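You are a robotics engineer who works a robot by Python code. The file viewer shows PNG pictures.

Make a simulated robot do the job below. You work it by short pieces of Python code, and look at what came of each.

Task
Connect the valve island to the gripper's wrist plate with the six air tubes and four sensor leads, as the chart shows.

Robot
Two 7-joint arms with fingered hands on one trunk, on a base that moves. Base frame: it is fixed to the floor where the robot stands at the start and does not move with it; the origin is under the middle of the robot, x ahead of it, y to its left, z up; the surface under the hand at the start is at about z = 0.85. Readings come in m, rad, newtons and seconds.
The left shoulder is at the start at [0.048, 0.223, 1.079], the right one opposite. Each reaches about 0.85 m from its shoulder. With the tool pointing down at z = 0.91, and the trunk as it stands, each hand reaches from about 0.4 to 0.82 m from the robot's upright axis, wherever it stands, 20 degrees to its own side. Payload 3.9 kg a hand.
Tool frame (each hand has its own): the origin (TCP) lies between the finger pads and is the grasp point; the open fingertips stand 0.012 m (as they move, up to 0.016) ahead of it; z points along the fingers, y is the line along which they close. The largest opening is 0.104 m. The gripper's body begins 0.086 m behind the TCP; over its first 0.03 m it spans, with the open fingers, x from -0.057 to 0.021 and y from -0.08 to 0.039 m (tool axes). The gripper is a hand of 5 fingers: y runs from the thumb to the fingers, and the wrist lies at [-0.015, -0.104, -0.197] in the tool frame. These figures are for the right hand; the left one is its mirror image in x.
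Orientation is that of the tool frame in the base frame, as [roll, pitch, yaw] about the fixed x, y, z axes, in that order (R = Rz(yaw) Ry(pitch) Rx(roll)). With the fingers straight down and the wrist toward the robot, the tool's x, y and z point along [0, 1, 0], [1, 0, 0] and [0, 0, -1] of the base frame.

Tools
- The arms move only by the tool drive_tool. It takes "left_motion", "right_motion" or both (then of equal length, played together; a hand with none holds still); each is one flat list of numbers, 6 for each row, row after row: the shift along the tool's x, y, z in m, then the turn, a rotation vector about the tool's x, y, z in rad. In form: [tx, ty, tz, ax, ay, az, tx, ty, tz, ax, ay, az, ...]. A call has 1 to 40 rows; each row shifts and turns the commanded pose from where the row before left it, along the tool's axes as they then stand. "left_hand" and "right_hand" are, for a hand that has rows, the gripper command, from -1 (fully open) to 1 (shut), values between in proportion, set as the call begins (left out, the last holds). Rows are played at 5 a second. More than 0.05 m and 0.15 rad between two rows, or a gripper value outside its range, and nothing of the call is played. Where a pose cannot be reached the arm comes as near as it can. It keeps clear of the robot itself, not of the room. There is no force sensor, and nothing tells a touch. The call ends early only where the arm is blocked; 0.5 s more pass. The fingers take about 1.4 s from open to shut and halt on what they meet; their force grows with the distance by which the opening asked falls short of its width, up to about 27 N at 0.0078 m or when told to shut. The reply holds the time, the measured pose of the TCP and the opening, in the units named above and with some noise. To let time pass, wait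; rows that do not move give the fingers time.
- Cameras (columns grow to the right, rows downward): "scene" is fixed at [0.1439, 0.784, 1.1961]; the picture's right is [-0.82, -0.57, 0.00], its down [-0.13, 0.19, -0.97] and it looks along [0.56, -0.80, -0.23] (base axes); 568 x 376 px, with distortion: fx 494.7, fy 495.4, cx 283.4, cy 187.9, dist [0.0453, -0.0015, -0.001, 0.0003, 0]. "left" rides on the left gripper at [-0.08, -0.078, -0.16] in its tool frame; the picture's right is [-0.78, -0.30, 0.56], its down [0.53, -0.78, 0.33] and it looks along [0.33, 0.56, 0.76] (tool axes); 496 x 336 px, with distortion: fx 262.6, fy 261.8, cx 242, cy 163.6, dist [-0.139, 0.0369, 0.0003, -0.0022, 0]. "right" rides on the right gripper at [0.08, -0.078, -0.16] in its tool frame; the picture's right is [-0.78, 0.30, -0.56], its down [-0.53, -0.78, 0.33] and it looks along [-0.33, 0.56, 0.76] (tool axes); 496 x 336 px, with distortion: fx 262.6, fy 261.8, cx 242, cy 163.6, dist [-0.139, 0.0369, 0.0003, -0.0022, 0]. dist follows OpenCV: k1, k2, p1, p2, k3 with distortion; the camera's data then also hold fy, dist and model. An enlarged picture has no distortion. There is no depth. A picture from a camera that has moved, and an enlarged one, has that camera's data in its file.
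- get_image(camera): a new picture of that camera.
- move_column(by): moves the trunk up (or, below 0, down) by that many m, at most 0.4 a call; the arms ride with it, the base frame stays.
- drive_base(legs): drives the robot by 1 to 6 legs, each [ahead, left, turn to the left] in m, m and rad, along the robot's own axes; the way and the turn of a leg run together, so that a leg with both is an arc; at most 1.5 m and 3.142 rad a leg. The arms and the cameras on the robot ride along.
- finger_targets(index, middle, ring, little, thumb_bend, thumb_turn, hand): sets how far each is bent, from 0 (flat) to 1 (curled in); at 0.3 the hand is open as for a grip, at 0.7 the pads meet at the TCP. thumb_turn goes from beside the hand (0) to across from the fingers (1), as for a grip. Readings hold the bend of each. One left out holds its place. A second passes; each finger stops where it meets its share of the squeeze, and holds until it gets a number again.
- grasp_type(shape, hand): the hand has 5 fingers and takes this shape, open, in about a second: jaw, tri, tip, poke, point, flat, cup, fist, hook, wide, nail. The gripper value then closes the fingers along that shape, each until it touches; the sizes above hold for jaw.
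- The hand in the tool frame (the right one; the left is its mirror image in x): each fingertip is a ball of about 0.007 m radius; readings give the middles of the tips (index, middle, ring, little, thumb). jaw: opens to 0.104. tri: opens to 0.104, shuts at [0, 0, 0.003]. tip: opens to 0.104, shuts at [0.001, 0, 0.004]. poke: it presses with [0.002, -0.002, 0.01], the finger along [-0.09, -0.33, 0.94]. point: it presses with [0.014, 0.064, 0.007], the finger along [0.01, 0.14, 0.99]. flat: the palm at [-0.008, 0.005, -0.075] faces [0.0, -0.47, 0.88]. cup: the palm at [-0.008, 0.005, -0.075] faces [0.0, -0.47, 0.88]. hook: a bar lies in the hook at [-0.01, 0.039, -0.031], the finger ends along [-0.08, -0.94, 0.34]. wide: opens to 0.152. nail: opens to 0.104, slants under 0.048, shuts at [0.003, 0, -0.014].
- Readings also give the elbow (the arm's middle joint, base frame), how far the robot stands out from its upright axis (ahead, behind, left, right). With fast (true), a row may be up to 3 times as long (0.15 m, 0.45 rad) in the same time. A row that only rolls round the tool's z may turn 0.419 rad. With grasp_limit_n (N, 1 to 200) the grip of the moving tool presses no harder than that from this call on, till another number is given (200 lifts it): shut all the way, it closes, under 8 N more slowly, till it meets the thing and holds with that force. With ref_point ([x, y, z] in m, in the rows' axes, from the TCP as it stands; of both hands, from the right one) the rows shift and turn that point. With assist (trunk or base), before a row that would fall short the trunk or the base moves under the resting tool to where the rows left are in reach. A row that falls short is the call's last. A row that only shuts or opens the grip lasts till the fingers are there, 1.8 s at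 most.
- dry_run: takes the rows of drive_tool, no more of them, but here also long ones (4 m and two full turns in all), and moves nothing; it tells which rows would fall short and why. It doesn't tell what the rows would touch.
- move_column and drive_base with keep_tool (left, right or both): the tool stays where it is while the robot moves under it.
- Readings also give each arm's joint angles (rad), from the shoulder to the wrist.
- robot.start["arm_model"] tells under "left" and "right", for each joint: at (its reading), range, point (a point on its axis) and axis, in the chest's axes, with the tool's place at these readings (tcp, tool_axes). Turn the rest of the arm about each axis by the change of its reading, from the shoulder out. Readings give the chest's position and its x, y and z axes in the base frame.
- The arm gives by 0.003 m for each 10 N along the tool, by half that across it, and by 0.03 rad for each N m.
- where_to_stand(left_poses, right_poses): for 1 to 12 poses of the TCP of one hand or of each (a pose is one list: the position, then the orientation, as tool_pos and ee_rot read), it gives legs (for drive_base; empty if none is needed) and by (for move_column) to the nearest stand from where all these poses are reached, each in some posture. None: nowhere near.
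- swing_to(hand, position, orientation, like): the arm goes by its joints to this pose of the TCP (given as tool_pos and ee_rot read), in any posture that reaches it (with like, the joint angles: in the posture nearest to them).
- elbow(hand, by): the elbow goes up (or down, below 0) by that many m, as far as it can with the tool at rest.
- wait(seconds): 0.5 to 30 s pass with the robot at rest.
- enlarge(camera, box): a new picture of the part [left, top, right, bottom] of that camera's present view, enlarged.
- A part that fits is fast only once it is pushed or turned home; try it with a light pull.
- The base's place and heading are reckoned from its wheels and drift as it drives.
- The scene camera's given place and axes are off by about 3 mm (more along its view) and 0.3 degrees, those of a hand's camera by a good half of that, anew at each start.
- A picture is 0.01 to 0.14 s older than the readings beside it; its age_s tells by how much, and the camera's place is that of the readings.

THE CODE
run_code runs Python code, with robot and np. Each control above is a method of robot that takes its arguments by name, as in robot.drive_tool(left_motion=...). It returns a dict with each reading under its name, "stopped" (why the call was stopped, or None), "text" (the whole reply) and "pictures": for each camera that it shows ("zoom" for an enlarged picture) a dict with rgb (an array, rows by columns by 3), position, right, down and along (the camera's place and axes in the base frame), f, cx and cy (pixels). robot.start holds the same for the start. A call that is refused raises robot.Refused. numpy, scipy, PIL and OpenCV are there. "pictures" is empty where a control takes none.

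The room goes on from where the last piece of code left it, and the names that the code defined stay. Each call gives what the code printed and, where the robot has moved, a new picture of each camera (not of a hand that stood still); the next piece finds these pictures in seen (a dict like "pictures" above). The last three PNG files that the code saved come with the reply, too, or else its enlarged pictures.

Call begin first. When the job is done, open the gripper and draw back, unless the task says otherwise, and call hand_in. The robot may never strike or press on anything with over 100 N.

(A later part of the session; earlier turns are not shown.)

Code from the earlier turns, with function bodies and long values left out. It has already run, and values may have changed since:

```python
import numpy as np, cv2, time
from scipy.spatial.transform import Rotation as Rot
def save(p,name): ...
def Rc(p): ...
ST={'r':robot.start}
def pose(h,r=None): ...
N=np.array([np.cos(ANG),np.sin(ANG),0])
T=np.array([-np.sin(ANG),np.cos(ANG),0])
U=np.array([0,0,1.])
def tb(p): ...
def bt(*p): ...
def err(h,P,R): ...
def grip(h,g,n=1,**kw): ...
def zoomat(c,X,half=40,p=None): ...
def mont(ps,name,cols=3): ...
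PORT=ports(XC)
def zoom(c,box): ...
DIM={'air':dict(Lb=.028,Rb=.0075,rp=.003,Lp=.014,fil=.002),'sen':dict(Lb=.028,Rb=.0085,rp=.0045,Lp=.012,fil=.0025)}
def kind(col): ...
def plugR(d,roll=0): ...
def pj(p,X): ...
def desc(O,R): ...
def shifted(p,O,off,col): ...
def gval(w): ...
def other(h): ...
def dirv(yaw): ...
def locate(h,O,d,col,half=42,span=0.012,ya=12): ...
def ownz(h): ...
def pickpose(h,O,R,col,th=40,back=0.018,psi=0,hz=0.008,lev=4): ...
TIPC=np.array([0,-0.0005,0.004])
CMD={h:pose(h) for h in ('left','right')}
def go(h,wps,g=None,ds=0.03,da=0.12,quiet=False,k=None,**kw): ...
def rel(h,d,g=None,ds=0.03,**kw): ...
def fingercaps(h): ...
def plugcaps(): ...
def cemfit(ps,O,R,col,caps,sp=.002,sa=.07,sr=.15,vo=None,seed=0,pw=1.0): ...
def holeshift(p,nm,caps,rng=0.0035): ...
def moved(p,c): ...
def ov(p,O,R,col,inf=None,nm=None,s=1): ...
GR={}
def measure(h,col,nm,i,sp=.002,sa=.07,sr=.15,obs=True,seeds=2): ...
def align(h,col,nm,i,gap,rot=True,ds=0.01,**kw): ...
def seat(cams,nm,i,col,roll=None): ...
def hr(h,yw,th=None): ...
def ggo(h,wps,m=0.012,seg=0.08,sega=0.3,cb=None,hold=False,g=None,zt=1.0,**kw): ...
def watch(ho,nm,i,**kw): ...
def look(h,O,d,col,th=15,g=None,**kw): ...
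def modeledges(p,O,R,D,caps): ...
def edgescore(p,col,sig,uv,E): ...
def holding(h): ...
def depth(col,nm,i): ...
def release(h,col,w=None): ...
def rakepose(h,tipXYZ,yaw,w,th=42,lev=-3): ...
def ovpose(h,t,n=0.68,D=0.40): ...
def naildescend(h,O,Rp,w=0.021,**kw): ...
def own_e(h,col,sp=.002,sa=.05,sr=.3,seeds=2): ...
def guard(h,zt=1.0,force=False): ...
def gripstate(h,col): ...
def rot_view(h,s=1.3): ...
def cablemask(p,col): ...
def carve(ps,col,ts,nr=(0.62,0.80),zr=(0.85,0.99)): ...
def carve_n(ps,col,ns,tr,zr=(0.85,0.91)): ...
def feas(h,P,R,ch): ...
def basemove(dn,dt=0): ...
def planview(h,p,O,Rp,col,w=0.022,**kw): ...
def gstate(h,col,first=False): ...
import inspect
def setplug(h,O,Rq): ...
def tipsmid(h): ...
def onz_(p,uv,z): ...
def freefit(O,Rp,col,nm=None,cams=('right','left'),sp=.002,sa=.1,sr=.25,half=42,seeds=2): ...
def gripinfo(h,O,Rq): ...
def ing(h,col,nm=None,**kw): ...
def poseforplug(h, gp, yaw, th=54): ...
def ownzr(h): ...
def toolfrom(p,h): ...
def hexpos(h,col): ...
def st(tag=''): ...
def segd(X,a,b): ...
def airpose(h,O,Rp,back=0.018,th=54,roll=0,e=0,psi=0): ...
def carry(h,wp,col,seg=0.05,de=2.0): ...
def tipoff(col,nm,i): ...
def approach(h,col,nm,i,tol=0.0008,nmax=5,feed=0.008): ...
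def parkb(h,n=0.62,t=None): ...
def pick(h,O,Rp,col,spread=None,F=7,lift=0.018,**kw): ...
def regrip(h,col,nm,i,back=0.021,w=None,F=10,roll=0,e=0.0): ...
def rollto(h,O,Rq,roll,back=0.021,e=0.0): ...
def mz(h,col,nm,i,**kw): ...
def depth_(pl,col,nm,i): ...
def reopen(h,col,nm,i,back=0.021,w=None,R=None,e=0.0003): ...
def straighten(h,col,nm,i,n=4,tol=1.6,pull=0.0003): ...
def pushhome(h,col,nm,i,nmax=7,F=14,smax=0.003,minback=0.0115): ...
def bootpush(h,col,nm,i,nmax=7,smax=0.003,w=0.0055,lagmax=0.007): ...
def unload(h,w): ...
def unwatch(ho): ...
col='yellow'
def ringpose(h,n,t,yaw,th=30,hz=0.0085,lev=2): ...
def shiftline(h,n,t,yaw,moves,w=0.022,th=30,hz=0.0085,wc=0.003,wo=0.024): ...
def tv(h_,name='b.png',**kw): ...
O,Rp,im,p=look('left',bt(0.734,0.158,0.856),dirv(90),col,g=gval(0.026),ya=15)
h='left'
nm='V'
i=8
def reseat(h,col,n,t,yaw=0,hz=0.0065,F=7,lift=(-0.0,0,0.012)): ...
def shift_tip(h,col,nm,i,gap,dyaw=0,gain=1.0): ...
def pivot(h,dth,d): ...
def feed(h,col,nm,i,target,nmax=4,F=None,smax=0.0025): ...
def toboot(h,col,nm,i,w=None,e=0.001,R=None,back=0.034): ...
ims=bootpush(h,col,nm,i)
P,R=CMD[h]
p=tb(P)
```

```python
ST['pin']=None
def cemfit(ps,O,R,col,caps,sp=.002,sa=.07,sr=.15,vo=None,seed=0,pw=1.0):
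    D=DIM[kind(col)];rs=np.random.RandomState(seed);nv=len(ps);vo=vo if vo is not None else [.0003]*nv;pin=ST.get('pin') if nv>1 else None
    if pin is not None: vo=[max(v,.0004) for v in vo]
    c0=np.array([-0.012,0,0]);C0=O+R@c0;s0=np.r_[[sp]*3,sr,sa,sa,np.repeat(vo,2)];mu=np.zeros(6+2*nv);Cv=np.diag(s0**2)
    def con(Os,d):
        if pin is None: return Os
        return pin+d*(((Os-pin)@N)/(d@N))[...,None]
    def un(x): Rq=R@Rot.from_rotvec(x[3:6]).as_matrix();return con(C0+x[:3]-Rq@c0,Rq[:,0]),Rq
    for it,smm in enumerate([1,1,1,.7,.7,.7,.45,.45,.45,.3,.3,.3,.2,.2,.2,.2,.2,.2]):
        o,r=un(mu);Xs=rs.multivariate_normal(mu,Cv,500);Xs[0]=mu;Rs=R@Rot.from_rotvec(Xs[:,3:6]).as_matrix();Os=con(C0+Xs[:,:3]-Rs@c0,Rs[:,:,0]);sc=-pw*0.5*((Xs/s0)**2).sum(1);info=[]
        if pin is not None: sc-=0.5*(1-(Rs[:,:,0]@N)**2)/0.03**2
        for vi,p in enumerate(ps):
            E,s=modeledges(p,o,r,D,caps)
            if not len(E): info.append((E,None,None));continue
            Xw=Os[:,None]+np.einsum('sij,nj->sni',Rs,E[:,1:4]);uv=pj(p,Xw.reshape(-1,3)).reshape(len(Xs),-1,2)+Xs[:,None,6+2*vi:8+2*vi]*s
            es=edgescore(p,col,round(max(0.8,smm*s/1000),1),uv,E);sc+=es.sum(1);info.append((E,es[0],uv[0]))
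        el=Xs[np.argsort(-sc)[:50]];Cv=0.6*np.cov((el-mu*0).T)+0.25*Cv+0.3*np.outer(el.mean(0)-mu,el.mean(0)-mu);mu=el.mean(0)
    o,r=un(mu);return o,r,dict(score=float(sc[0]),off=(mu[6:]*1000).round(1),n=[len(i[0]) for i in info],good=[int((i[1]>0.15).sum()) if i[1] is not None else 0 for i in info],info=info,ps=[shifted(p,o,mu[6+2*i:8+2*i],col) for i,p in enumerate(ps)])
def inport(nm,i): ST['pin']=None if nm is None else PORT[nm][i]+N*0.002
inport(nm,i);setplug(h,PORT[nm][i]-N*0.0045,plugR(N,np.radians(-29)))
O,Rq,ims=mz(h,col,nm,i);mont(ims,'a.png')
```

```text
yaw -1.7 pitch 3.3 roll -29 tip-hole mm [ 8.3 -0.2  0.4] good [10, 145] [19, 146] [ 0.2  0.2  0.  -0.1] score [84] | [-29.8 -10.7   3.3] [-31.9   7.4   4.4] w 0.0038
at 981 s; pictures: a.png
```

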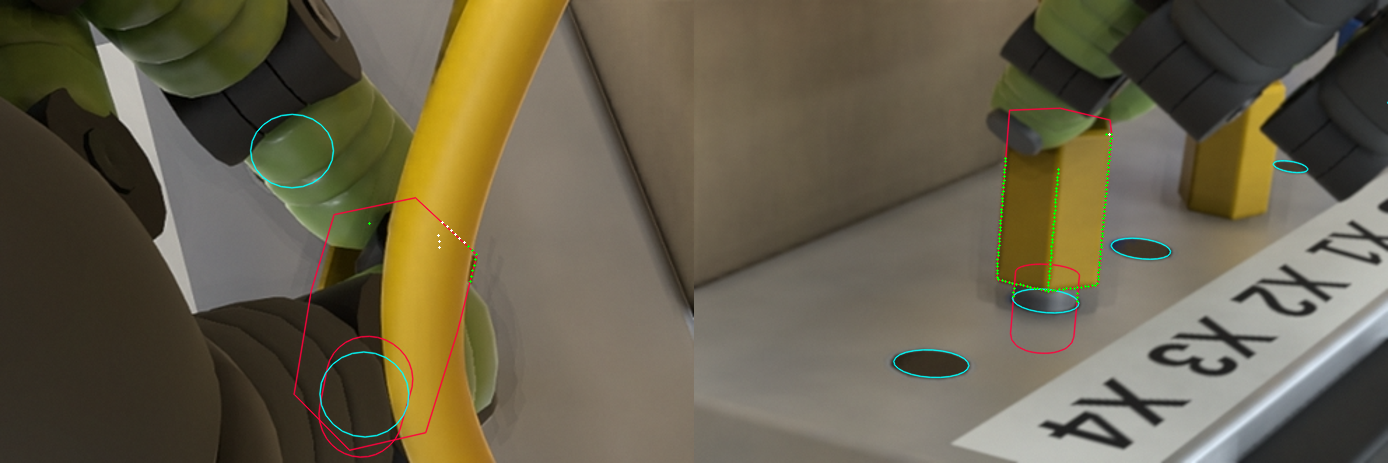

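```python
def bootpush2(h,col,nm,i,nmax=7,smax=0.003,w=0.006,lagmax=0.0085,e=0.0005,start=True):
    # open-loop on the port axis: finger midpoint kept on the axis
    Lp=DIM[kind(col)]['Lp'];ims=None;sg=1 if h=='left' else -1;X=PORT[nm][i];inport(nm,i)
    if start:
        O,Rq,_=ST['plug'];R=hr(h,0);tg=X+N*((O-X)@N-0.034)+U*e+T*sg*(-0.0005)
        go(h,[(tg-R@TIPC,R)],g=gval(0.014),ds=0.003,da=0.05,k=0,quiet=True);grip(h,gval(0.014),2)
        Pp,Rp_=toolfrom(ownz(h),h);d=tb(tg-(Pp+Rp_@TIPC));print('to go',(d*1000).round(1))
        grip(h,gval(w),4,grasp_limit_n=4);setplug(h,O,Rq);ims=mz(h,col,nm,i)[2]
    for k in range(nmax):
        rem=Lp-depth(col,nm,i);step=float(np.clip(rem+0.001,0.002,smax));O,Rq,_=ST['plug']
        m=tb(tipsmid(h)-X);c=np.clip(-0.4*(m[1:]-[-sg*0.002,e]),-0.0008,0.0008)
        rel(h,(step,c[0]+sg*0.1*step,c[1]),g=gval(w),ds=0.002,k=0,grasp_limit_n=16,quiet=True)
        setplug(h,O+N*min(rem,step)*0.4,Rq);ims=mz(h,col,nm,i)[2];lag=err(h,*CMD[h])[0][0];rem=Lp-depth(col,nm,i);O,Rq,_=ST['plug'];m=tb(tipsmid(h)-X);bk=(O-tipsmid(h))@N
        print('>> remaining %.1f lag %.1f hold %.1f tips t %.1f z %.1f back %.1f'%(rem*1000,lag*1000,holding(h)*1000,m[1]*1000,m[2]*1000,bk*1000))
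        if ST['score']<40 or abs(m[2])>0.005 or bk<0.026: print('SLIP?');break
        if rem<0.0006 or lag>lagmax: break
    return ims
ims=bootpush2(h,col,nm,i);mont(ims,'a.png')
```

```text
to go [ 0.7 -1.  -0. ]
yaw -2.3 pitch 3.8 roll -30 tip-hole mm [ 8.3 -0.2  0.4] good [12, 196] [33, 200] [0.5 0.  0.  0. ] score [108] | [-35.8 -10.4   6. ] [-36.1   6.5   6.4] w 0.0065 
yaw -0.8 pitch 4.3 roll -30 tip-hole mm [ 8.3 -0.1  0.5] good [4, 155] [8, 155] [ 0.1  0.1 -0.  -0.1] score [86] | [-31.8 -11.    3.6] [-34.    5.4   4.3] w 0.0059 
>> remaining 4.7 lag 0.8 hold 16.6 tips t -2.3 z 1.0 back 33.1
yaw -1.1 pitch 4.8 roll -30 tip-hole mm [ 8.3 -0.1  0.5] good [5, 147] [11, 147] [ 0.3  0.  -0.  -0.1] score [82] | [-30.2 -11.3   3.4] [-31.8   6.4   3.7] w 0.0029 
>> remaining 4.7 lag 2.2 hold 17.8 tips t -1.7 z 0.4 back 31.2
left at [0.8096 0.161  0.8894] err mm [ 4.4  0.6 -0.8] deg [ 0.  -0.5  0.2] w 0.0025
yaw -1.1 pitch 5.5 roll 30 tip-hole mm [ 8.5 -0.1  0.6] good [6, 147] [13, 147] [ 0.2  0.1 -0.1 -0.1] score [80] | [-29.7 -10.6   2.8] [-31.3   7.1   3.1] w 0.0025 
>> remaining 4.5 lag 4.4 hold 17.8 tips t -1.0 z -0.6 back 30.7
left at [0.8108 0.1595 0.8903] err mm [ 6.2  2.  -1.2] deg [-0.1 -0.4  0.2] w 0.0028
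yaw 0.4 pitch 5.1 roll 30 tip-hole mm [8.4 0.  0.6] good [5, 139] [17, 139] [ 0.   0.  -0.1 -0.1] score [76] | [-28.6 -11.1   3.4] [-30.    7.1   3.2] w 0.0028 
>> remaining 4.6 lag 6.2 hold 18.3 tips t -2.2 z 0.1 back 29.5
left at [0.8141 0.1596 0.8914] err mm [ 5.9  2.3 -2.2] deg [ 0.1 -0.5  0.3] w 0.0026
yaw 1.3 pitch 4.0 roll 29 tip-hole mm [12.   0.2  0.7] good [4, 132] [19, 132] [ 0.  -0.  -0.   0.2] score [71] | [-29.1 -10.5   3.6] [-30.2   7.7   3.3] w 0.0026 
>> remaining 0.9 lag 5.9 hold 18.3 tips t -2.2 z 1.2 back 29.8
left at [0.8142 0.1595 0.8916] err mm [ 7.8  2.6 -2.6] deg [ 0.1 -0.5  0.3] w 0.0027
yaw 1.1 pitch 3.8 roll 29 tip-hole mm [12.3  0.2  0.7] good [7, 131] [17, 132] [ 0.1 -0.  -0.  -0. ] score [74] | [-29.3 -10.7   3.7] [-30.4   7.5   3.4] w 0.0027 
>> remaining 0.6 lag 7.8 hold 18.3 tips t -2.2 z 1.4 back 30.0
left at [0.8147 0.1594 0.8916] err mm [ 9.3  3.1 -3. ] deg [ 0.1 -0.5  0.5] w 0.0026
yaw -0.0 pitch 4.4 roll 29 tip-hole mm [12.6 -0.   0.8] good [4, 134] [15, 135] [ 0.2  0.2  0.  -0.1] score [73] | [-29.5 -12.1   4.1] [-30.8   6.8   3. ] w 0.0026 
>> remaining 0.3 lag 9.3 hold 19.0 tips t -2.6 z 1.0 back 30.3
at 989 s; pictures: scene, left, a.png
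```

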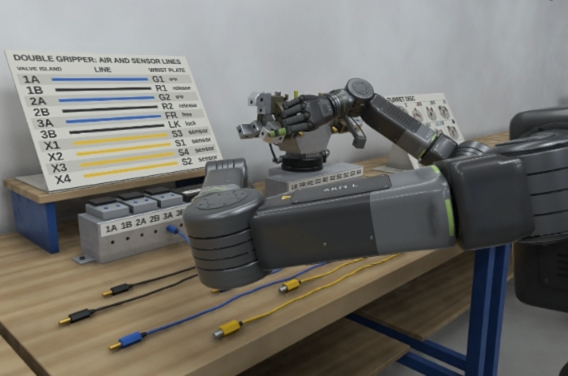

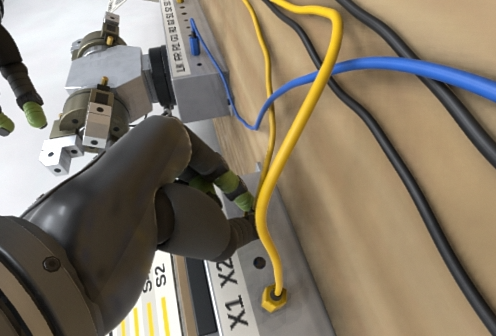

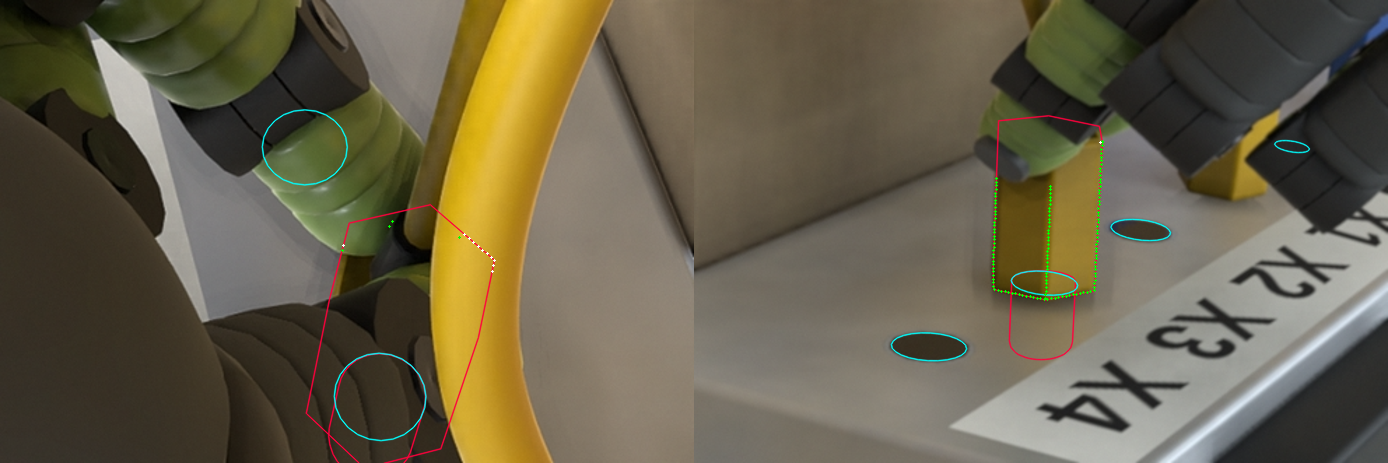

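```python
def finish(h,col,nm,i,w=0.016):
    unload(h,0);release(h,col,w);inport(None,0)
    return seat([h,other(h)],nm,i,col)
ims=finish(h,col,nm,i);mont(ims,'a.png')
```

```text
left (array([ 0.2, -1.9]), [9])
right (array([-1.2,  1.3]), [5, 7, 9])
V 8 O [0.8464 0.1621 0.8866] yaw 0.8 pitch 2.5 roll 28 front-face mm [-0.6 -0.2 -0.1] [236, 245] [248, 248] [ 0.1 -0.1  0.1 -0. ]
at 994 s; pictures: scene, left, a.png
```

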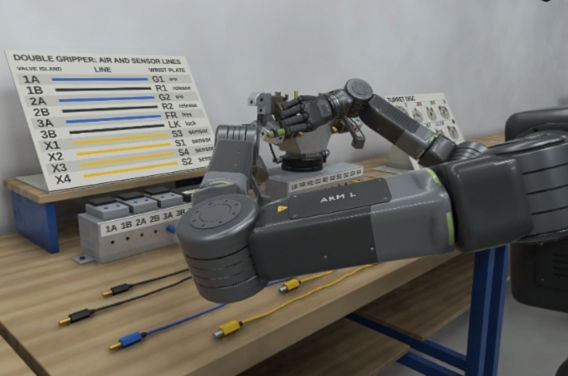

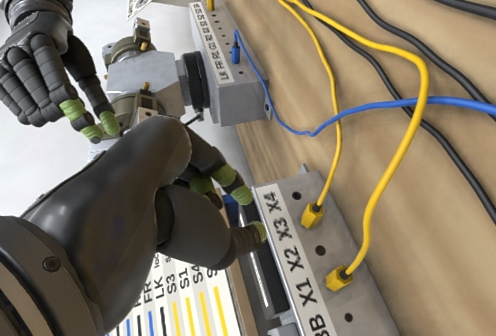

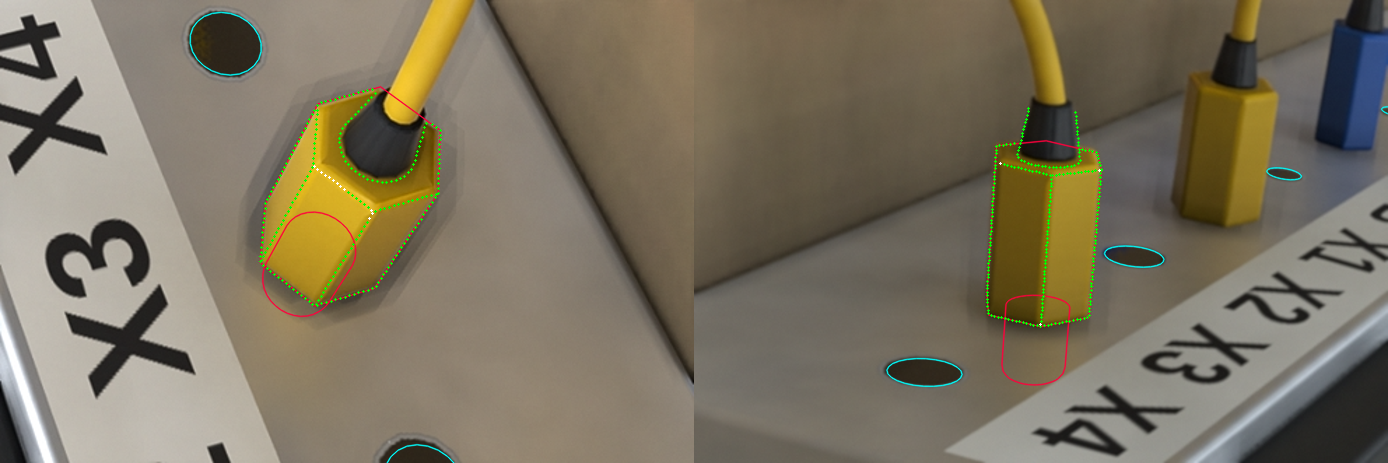

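```python
parkb('left',0.68,0.28);unwatch('right');h='right';nm='W';i=9
ggo(h,[ovpose(h,-0.36,n=0.72)],ds=0.04,da=0.14);save(tv(h,t0=-0.62,t1=0.0,n0=0.6,n1=0.88,s=2200),'b.png')
O,Rp,im,p=look(h,bt(0.80,-0.545,0.856),dirv(-45),col,g=gval(0.026),ya=25,span=0.018)
save(im,'a.png')
```

```text
RESYNC time: 1013.7
left_tool_pos: [0.7203, 0.1523, 1.0215]
left_ee_rot: [-3.14, -0.526, 0.256]
left_grip_width: 0.014
left_shape: tip
left_bend: [0.63, 0.93, 0.95, 0.96, 0.64, 1.0]
left_fingertips: [[-0.001, 0.0152, 0.0038], [0.0081, -0.0036, -0.0478], [0.0252, -0.0076, -0.0549], [0.0362, -0.0075, -0.0621
right at [ 0.7493 -0.5472  0.9879] err mm [ 10.7 -15.5  -7.9] deg [-0.1 -0.4 -0.6] w 0.0255
[1.869, 0.735, -0.749, 0.122, 1.267, -1.48, -1.51]
Traceback (most recent call last):
  File "code202", line 3, in <module>
    O,Rp,im,p=look(h,bt(0.80,-0.545,0.856),dirv(-45),col,g=gval(0.026),ya=25,span=0.018)
              ~~~~^^^^^^^^^^^^^^^^^^^^^^^^^^^^^^^^^^^^^^^^^^^^^^^^^^^^^^^^^^^^^^^^^^^^^^
RuntimeError: fell short
at 1014 s; pictures: scene, right, left, b.png
```

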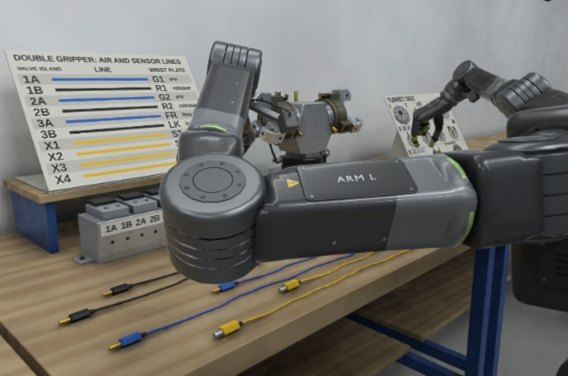

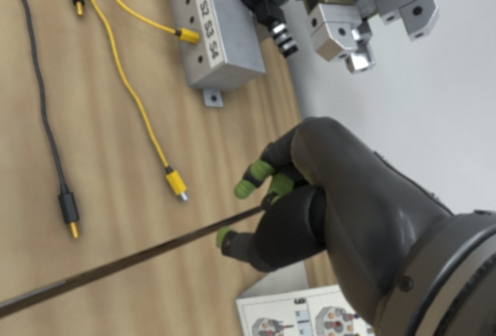

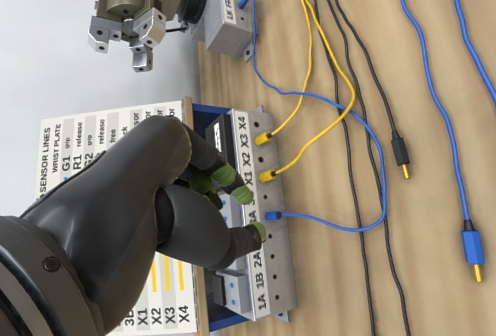

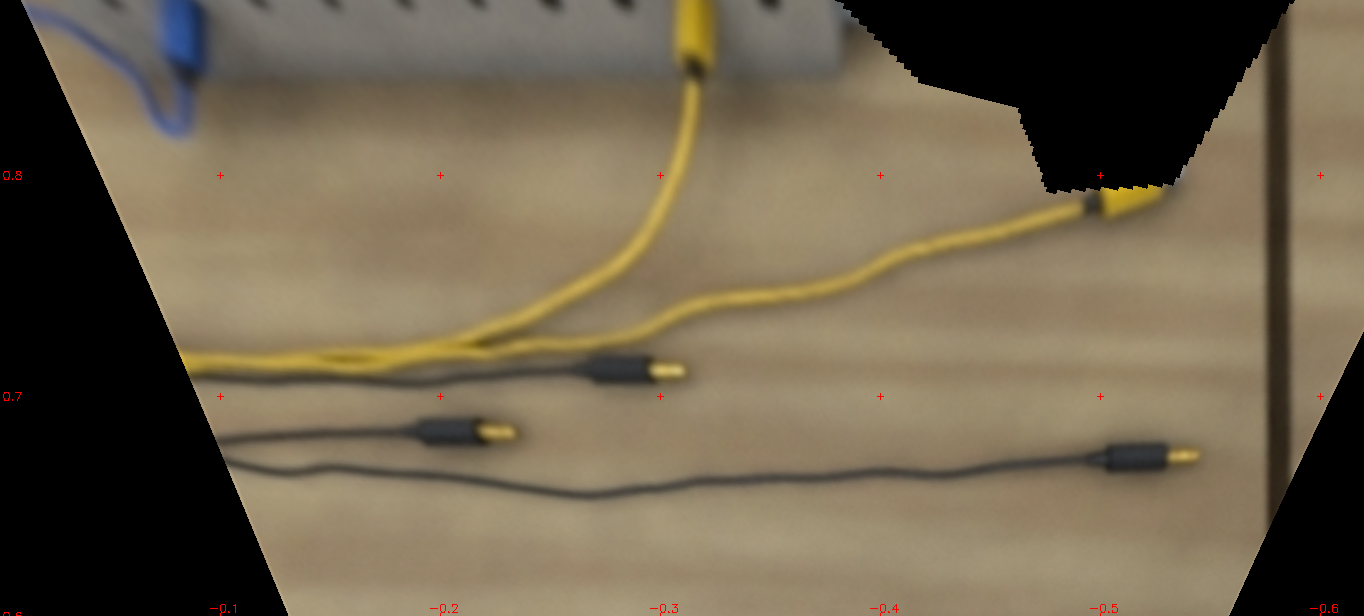

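```python
CMD[h]=pose(h);rel(h,(-0.02,0.02,-0.01),quiet=True)
O,Rp,im,p=locate(h,bt(0.795,-0.527,0.856),dirv(-72),col,ya=20,span=0.014);save(im,'a.png')
P,R=pickpose(h,O,Rp,col,th=54,hz=0.0045,lev=2,back=0.017);print(feas(h,P,R,None),ST['r']['chest position'],ST['r']['chest axes'],ST['r']['right_joint angles'])
```

```text
O [ 0.7967 -0.5245  0.856 ] yaw -68.9 pitch 0.0 roll 0 [100] 91 0.05 moved 0.5
(np.float64(1.14), -0.8, np.float64(-0.9)) [0.143, 0.0034, 1.0849] [[0.9755, -0.1763, -0.1319], [0.178, 0.984, 0.0009], [0.1296, -0.0243, 0.9913]] [1.531, 0.944, -0.625, 0.745, 1.368, -1.522, -1.192]
at 1015 s; pictures: scene, right, a.png
```

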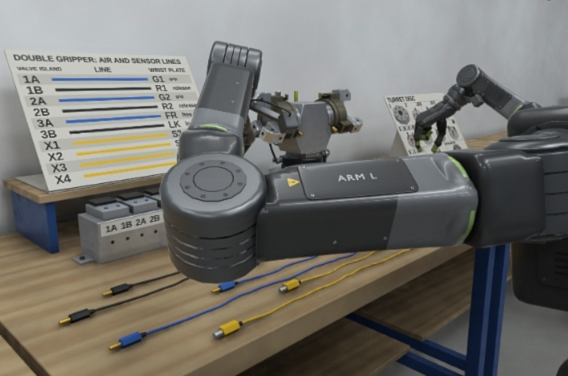

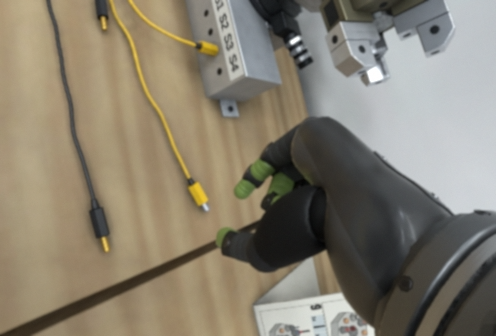

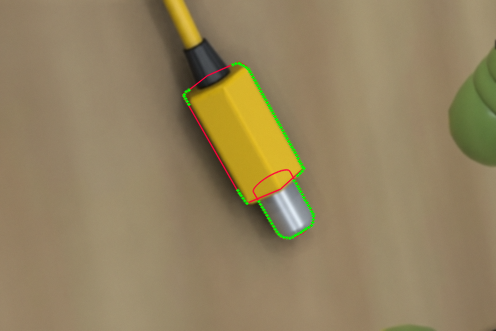

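```python
pick(h,O,Rp,col,w=0.024,back=0.017,hz=0.0045,lift=0.015)
carry(h,[(bt(0.80,-0.485,0.875),hr(h,-35)),(bt(0.812,-0.44,0.875),hr(h,0)),(bt(0.80,-0.39,0.878),hr(h,10))],col)
save(rot_view(h),'b.png')
```

```text
clear [('plate', (58.9, 3)), ('fix', (80.4, 14))] cam [ 0.6521 -0.3681  0.8835]
right at [ 0.789  -0.5037  0.859 ] err mm [ 0.9 -1.7 -3.1] deg [ 0.1  0.3 -0. ] w 0.022
[ 0.8083 -0.5005  0.8577] [ 0.772  -0.5131  0.8578] [0.967, 0.958, -0.73, 1.386, 0.325, -0.864, -0.187]
open: e 0.3 flat -27 pitch -0 yaw -1
closed: e 0.8 flat -25 pitch 0 yaw -5
hold 0.0251
lifted: e 1.2 flat 22 pitch -1 yaw -7
[ 0.793 -0.499  0.872] e 1.2 flat 19 pitch -0 yaw -7 q6 -0.707
[ 0.797 -0.492  0.874] e 0.8 flat 21 pitch 1 yaw -7 q6 -0.541
[ 0.8   -0.485  0.875] e 0.8 flat 21 pitch 1 yaw -7 q6 -0.499
[ 0.804 -0.47   0.875] e 0.8 flat 19 pitch -0 yaw -5 q6 -0.653
[ 0.808 -0.455  0.875] e 0.8 flat 19 pitch -0 yaw -5 q6 -0.899
[ 0.812 -0.44   0.875] e 0.8 flat 19 pitch -0 yaw -5 q6 -1.175
[ 0.806 -0.415  0.877] e 0.9 flat 21 pitch -1 yaw -2 q6 -1.225
[ 0.8   -0.39   0.878] e 0.9 flat 20 pitch -2 yaw -2 q6 -1.262
at 1031 s; pictures: scene, right, a.png, c.png, b.png
```

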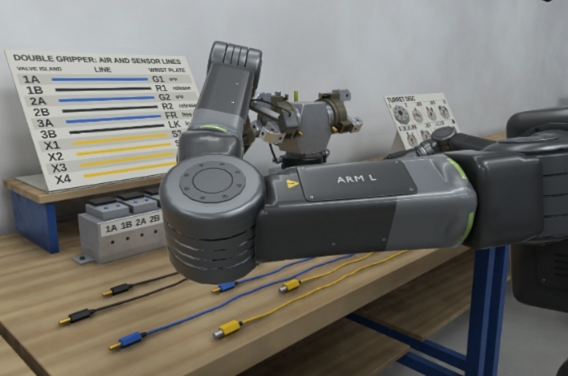

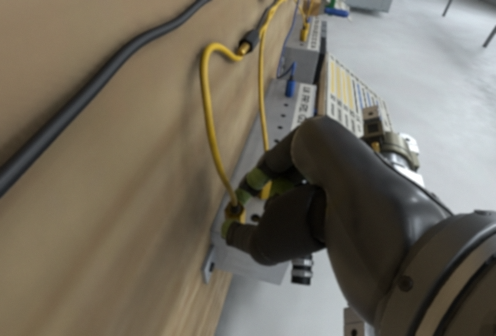

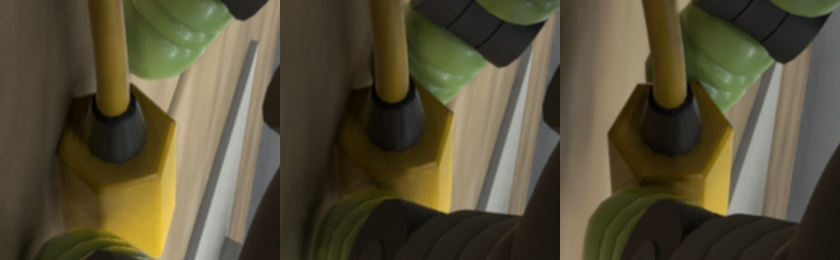

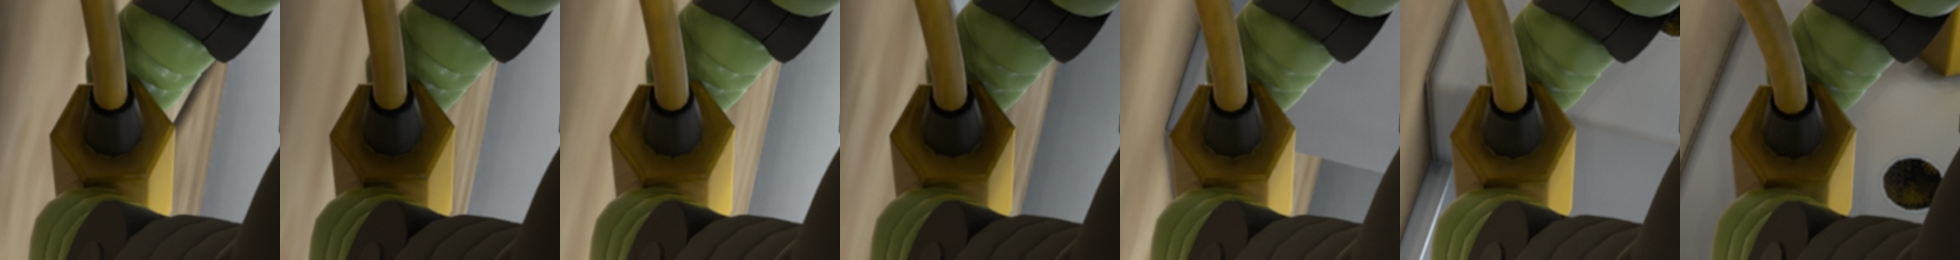

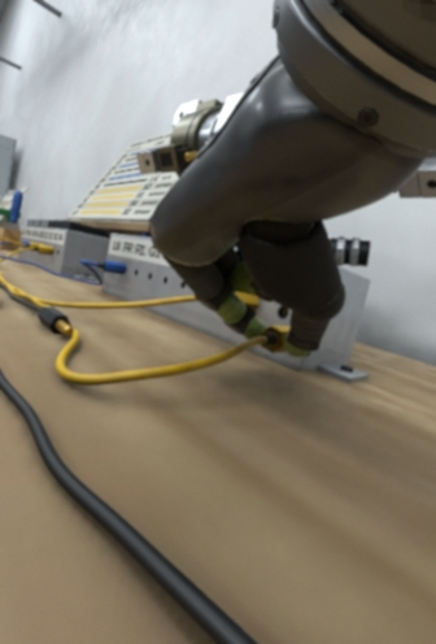

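```python
carry(h,[(bt(0.795,-0.38,0.893),hr(h,5)),(bt(0.792,-0.3575,0.8915),hr(h,2))],col)
watch('left',nm,i)
O,Rq,ims=measure(h,col,nm,i);gripinfo(h,O,Rq);mont(ims,'a.png');save(rot_view('left'),'b.png')
```

```text
[ 0.795 -0.38   0.893] e 0.9 flat 21 pitch -2 yaw -2 q6 -1.112
[ 0.792 -0.357  0.891] e 0.7 flat 20 pitch -1 yaw -1 q6 -0.981
own: no holes | obs holes [-0.1  0.2] [9]
O [ 0.8159 -0.3555  0.8859] yaw 3.3 pitch -2.4 roll 17 tip-hole mm [-19.1   2.7  -1.4] good [121, 168] [124, 173] [ 0.9  1.   0.1 -0.1] score [132, 131] spread 0.0
tips in plug [-21.   11.6   2.1] [-22.1 -13.4   1.5] w 0.0066
grip: e 1.8 mm, off-flats 15 deg, back 21.0/22.1, sep 25.1
at 1041 s; pictures: scene, right, left, c.png, a.png, b.png
```

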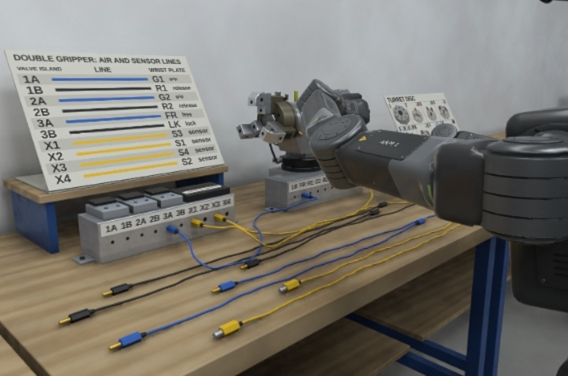

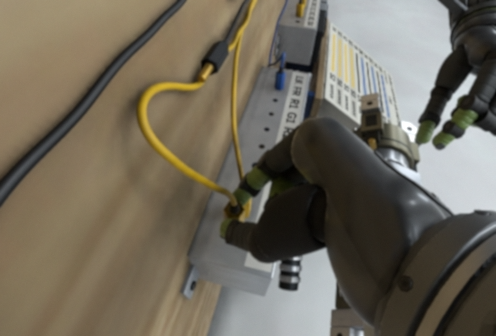

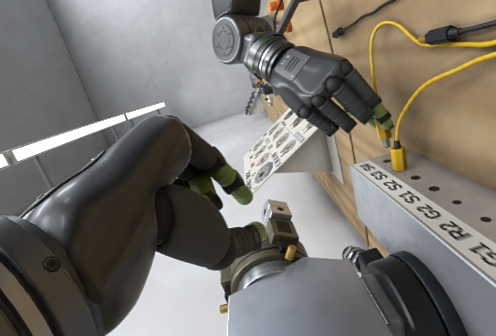

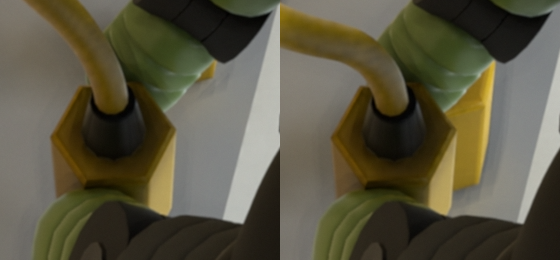

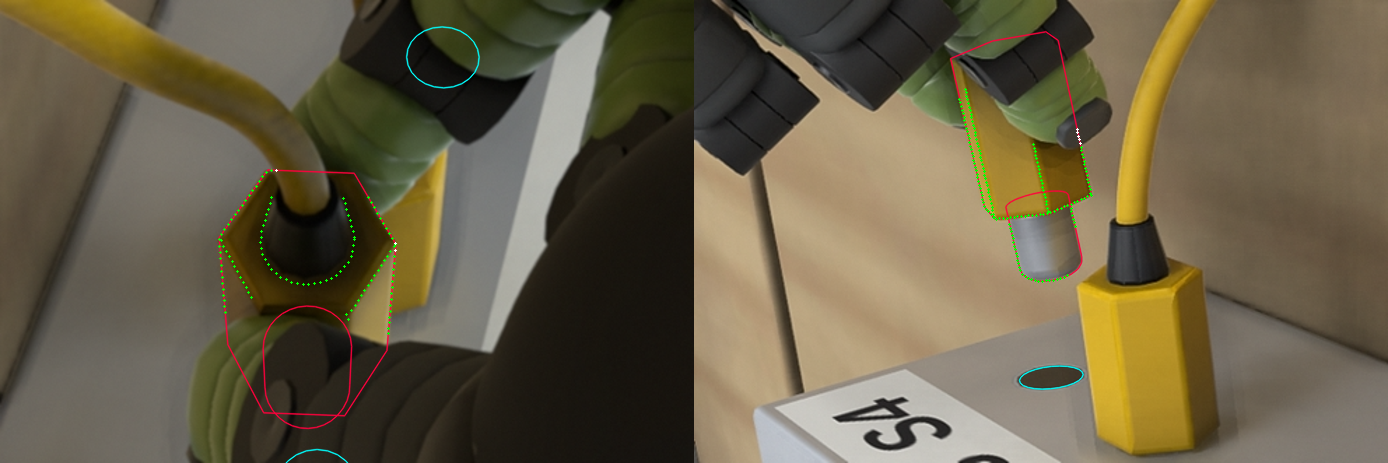

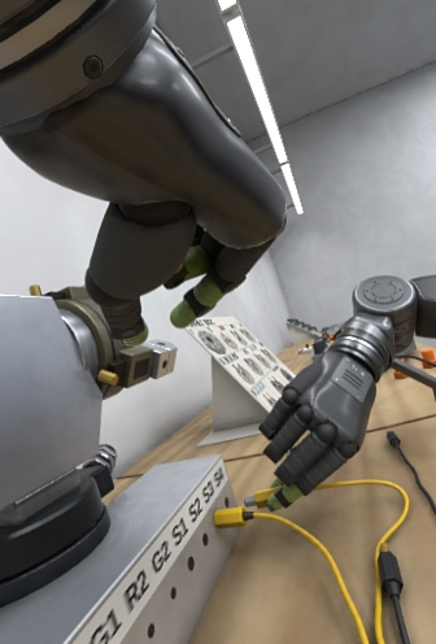

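```python
OWN0={'right':np.array([-0.0001,0.0018]),'left':np.array([-0.0003,-0.0014])}
def ownshift(h,po,nm,hc):
    mir=lambda b:b if h=='right' else [484-b[2],b[1],484-b[0],b[3]]
    cands=[]
    for box in (None,[154,170,324,335],[215,90,315,175]):
        p=po if box is None else zoom(h,mir(box));hs=holeshift(moved(p,OWN0[h]),nm,hc,rng=0.0028)
        if hs: cands.append((hs[0]+OWN0[h],hs[1]))
    return cands
def measure(h,col,nm,i,sp=.002,sa=.07,sr=.15,obs=True,seeds=2):
    po=ownz(h);P,R=toolfrom(po,h);o,r=GR[h];O=P+R@o;Rq=R@r;caps=fingercaps(h)+plugcaps();hc=caps+[(O-Rq[:,0]*.03,O+Rq[:,0]*0.008,0.008)];X=PORT[nm][i]
    cs=ownshift(h,po,nm,hc)
    if cs:
        w=np.array([len(c[1])/(1+0.5*min(abs(j-i) for j in c[1])) for c in cs]);c=(np.array([c[0] for c in cs])*w[:,None]).sum(0)/w.sum()
        txt='own holes '+' '.join('%s%s'%((c_[0]*1000).round(1),c_[1]) for c_ in cs)
    else: c=OWN0[h];txt='own: no holes'
    ps=[moved(po,c)];vo=[.0002 if cs else .0007]
    if obs:
        p2=zoomat(other(h),(O+X)/2-0.008*N,42);h2=holeshift(p2,nm,hc)
        if h2 is None: h2=holeshift(zoomat(other(h),X,84),nm,hc)
        ps.append(moved(p2,h2[0]) if h2 else p2);vo.append(.00025 if h2 else .0012);txt+=' | obs holes %s %s'%((h2[0]*1000).round(1),h2[1]) if h2 else ' | obs: no holes'
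    O=O-Rc(po)[:,:2]@c*0
    fits=[cemfit(ps,O,Rq,col,caps,sp,sa,sr,vo,seed=k) for k in range(seeds)];fits.sort(key=lambda f:-f[2]['score']);O,Rq,inf=fits[0]
    Lp=DIM[kind(col)]['Lp'];tip=O+Rq[:,0]*Lp;f=np.array(ST['r'][h+'_fingertips']);Rl=plugR(Rq[:,0])
    print(txt);print(desc(O,Rq),'tip-hole mm',(tb(tip-X)*1000).round(1),'good',inf['good'],inf['n'],inf['off'],'score',[round(f_[2]['score']) for f_ in fits],'spread',(np.linalg.norm(fits[-1][0]+fits[-1][1][:,0]*Lp-tip)*1000).round(1))
    print('tips in plug',(Rl.T@(P+R@f[0]-O)*1000).round(1),(Rl.T@(P+R@f[4]-O)*1000).round(1),'w',ST['r'][h+'_grip_width'])
    GR[h]=(R.T@(O-P),R.T@Rq);ST['plug']=(O,Rq,CMD[h])
    return O,Rq,[ov(p,O,Rq,col,f_,nm,1.4) for p,f_ in zip(inf['ps'],inf['info'])]
O,Rq,ims=measure(h,col,nm,i,seeds=1)
align(h,col,nm,i,0.004);O,Rq,ims=measure(h,col,nm,i,seeds=1);mont(ims,'a.png');save(zoom(h,[150,90,340,335]),'b.png')
```

```text
own holes [0.  2.1][2, 3, 4, 5] | obs holes [-0.   0.2] [9]
O [ 0.8154 -0.3541  0.8865] yaw 3.7 pitch -2.1 roll 17 tip-hole mm [-19.6   4.2  -0.7] good [136, 172] [138, 177] [-0. -0. -0. -0.] score [139] spread 0.0
tips in plug [-18.7   9.2   1.9] [-20.  -15.8   1.2] w 0.0066
own holes [-0.4  2.2][3, 4, 5, 6] | obs holes [-1.5 -0.5] [7, 9]
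O [ 0.8303 -0.3568  0.8865] yaw -0.2 pitch -0.3 roll 17 tip-hole mm [-4.6  0.6 -0.3] good [142, 140] [160, 140] [ 0.   0.   0.  -0.1] score [118] spread 0.0
tips in plug [-17.5   9.5   1.4] [-18.9 -15.6   0.9] w 0.0066
at 1043 s; pictures: scene, right, a.png, b.png
```

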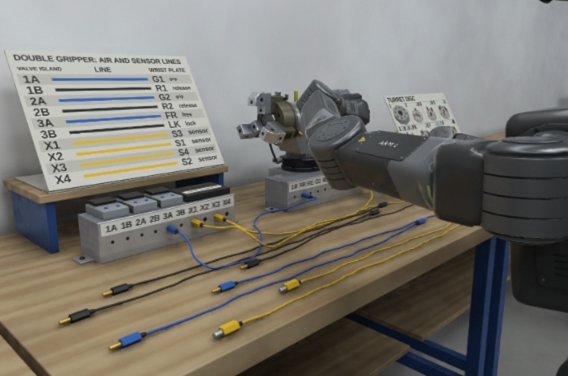

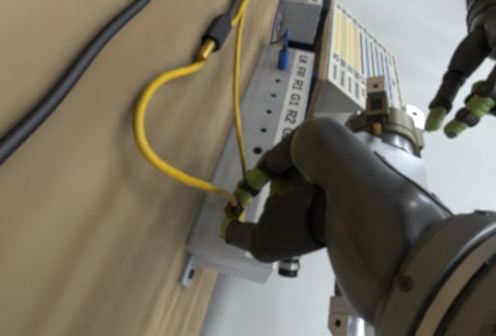

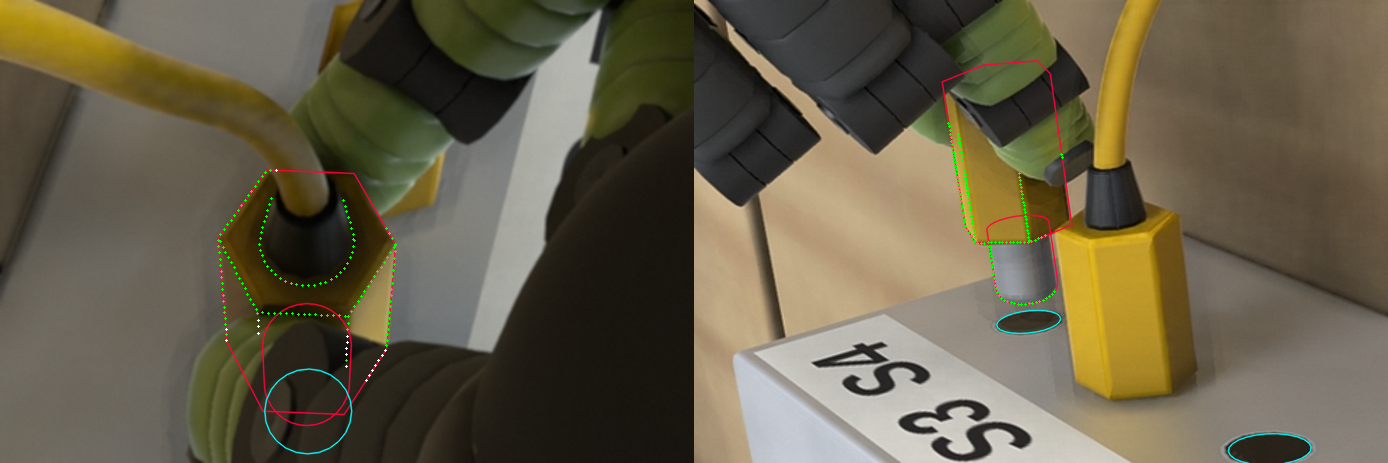

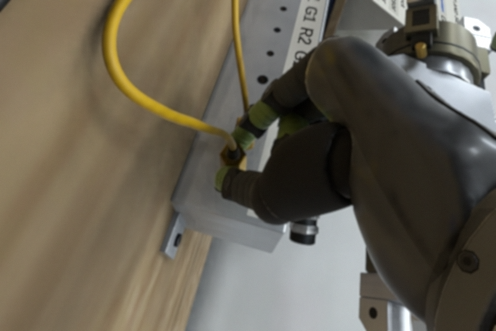

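```python
def approach(h,col,nm,i,tol=0.0008,nmax=6,feedd=0.007):
    inport(None,0);O,Rq,ims=mz(h,col,nm,i,sp=.002,sa=.06);off=tipoff(col,nm,i)
    for k in range(nmax):
        off=tipoff(col,nm,i);d=tb(Rq[:,0]);yw=np.degrees(np.arctan2(d[1],d[0]));pt=np.degrees(np.arcsin(d[2]));th=np.degrees(np.arccos(-CMD[h][1][2,2]))
        if np.linalg.norm(off[1:])<tol and off[0]>-0.0045 and abs(yw)<3.5:
            P,R=CMD[h];up=0.028*np.sin(np.radians(pt));a=-off[0]+0.002;c=np.array([0,-0.3*off[1],-0.3*off[2]])
            go(h,[(P+bt(c+[a,0,0]),R),(P+bt(c+[a+0.002,0,up*0.6]),R),(P+bt(c+[a+feedd-0.003,0,up]),R)],ds=0.0018,k=0,quiet=True)
            O,Rq,im2=mz(h,col,nm,i,sp=.002,sa=.06);print('depth %.1f'%(depth(col,nm,i)*1000));return ims+im2
        if off[0]<-0.007 or abs(yw)>2.5 or (abs(pt)>3 and 47<th-np.sign(pt)*2<58):
            dp=np.clip(th-pt*0.8,47,58)-th;Pc,Rcm=CMD[h];tip=O+Rq[:,0]*DIM[kind(col)]['Lp']
            dR=Rot.from_euler('z',-yw*0.9,degrees=True).as_matrix()@Rot.from_rotvec(-T*np.radians(dp)).as_matrix();P=PORT[nm][i]-N*0.003+dR@(Pc-tip);b=(P-Pc)@N
            go(h,([(P-N*b*0.5,dR@Rcm)] if b>0.012 else [])+[(P,dR@Rcm)],ds=0.008,da=0.04,k=0,quiet=True)
        else: rel(h,(-0.002-off[0],-0.7*off[1],-0.7*off[2]),ds=0.002,k=0,quiet=True)
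        O,Rq,ims=mz(h,col,nm,i,sp=.002,sa=.06)
    print('not aligned');return ims
ims=approach(h,col,nm,i)
if depth(col,nm,i)>0.0028:
    inport(nm,i);ims=ims[2:]+feed(h,col,nm,i,0.0078,nmax=3)
mont(ims,'a.png',2)
```

```text
yaw -0.1 pitch -0.3 roll 17 tip-hole mm [-4.6  0.6 -0.3] good [142, 140] [160, 140] [ 0.   0.  -0.  -0.1] score [118] | [-17.5   9.5   1.4] [-18.9 -15.6   0.9] w 0.0066 
yaw 0.2 pitch -0.0 roll 17 tip-hole mm [-1.9 -0.2  0.5] good [142, 155] [152, 155] [ 0.1  0.   0.1 -0.1] score [130] | [-17.8   9.2   2.4] [-19.4 -15.9   1.9] w 0.0066 
yaw 2.8 pitch -1.8 roll 17 tip-hole mm [ 4.3  1.  -0.1] good [152, 110] [163, 112] [ 0.1  0.1  0.1 -0.2] score [112] | [-17.1  10.8   1.4] [-19.5 -14.5   3. ] w 0.0065 
depth 4.3
yaw 1.6 pitch -0.1 roll 13 tip-hole mm [ 6.9  0.1 -0. ] good [151, 115] [154, 115] [ 0.1  0.1  0.4 -0.2] score [117] | [-16.9   8.5   0.8] [-19.5 -15.2   2.9] w 0.0072 
>> depth 6.9 lag 1.0 hold 23.9 e 0.6 back 18.9
yaw -0.8 pitch 0.1 roll 15 tip-hole mm [ 7.7 -0.1  0. ] good [154, 95] [166, 95] [ 0.1 -0.3  0.3 -0.3] score [111] | [-15.4   9.9   1.6] [-17.3 -14.9   3.2] w 0.0072 
>> depth 7.7 lag 1.3 hold 24.9 e 1.7 back 17.5
yaw 1.4 pitch 0.7 roll 17 tip-hole mm [8.7 0.2 0.1] good [156, 107] [165, 107] [ 0.   0.   0.3 -0.2] score [116] | [-16.5   9.6   1.9] [-17.9 -15.7   3.4] w 0.0072 
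>> depth 8.7 lag 2.7 hold 25.3 e 0.8 back 18.5
at 1048 s; pictures: scene, right, a.png
```

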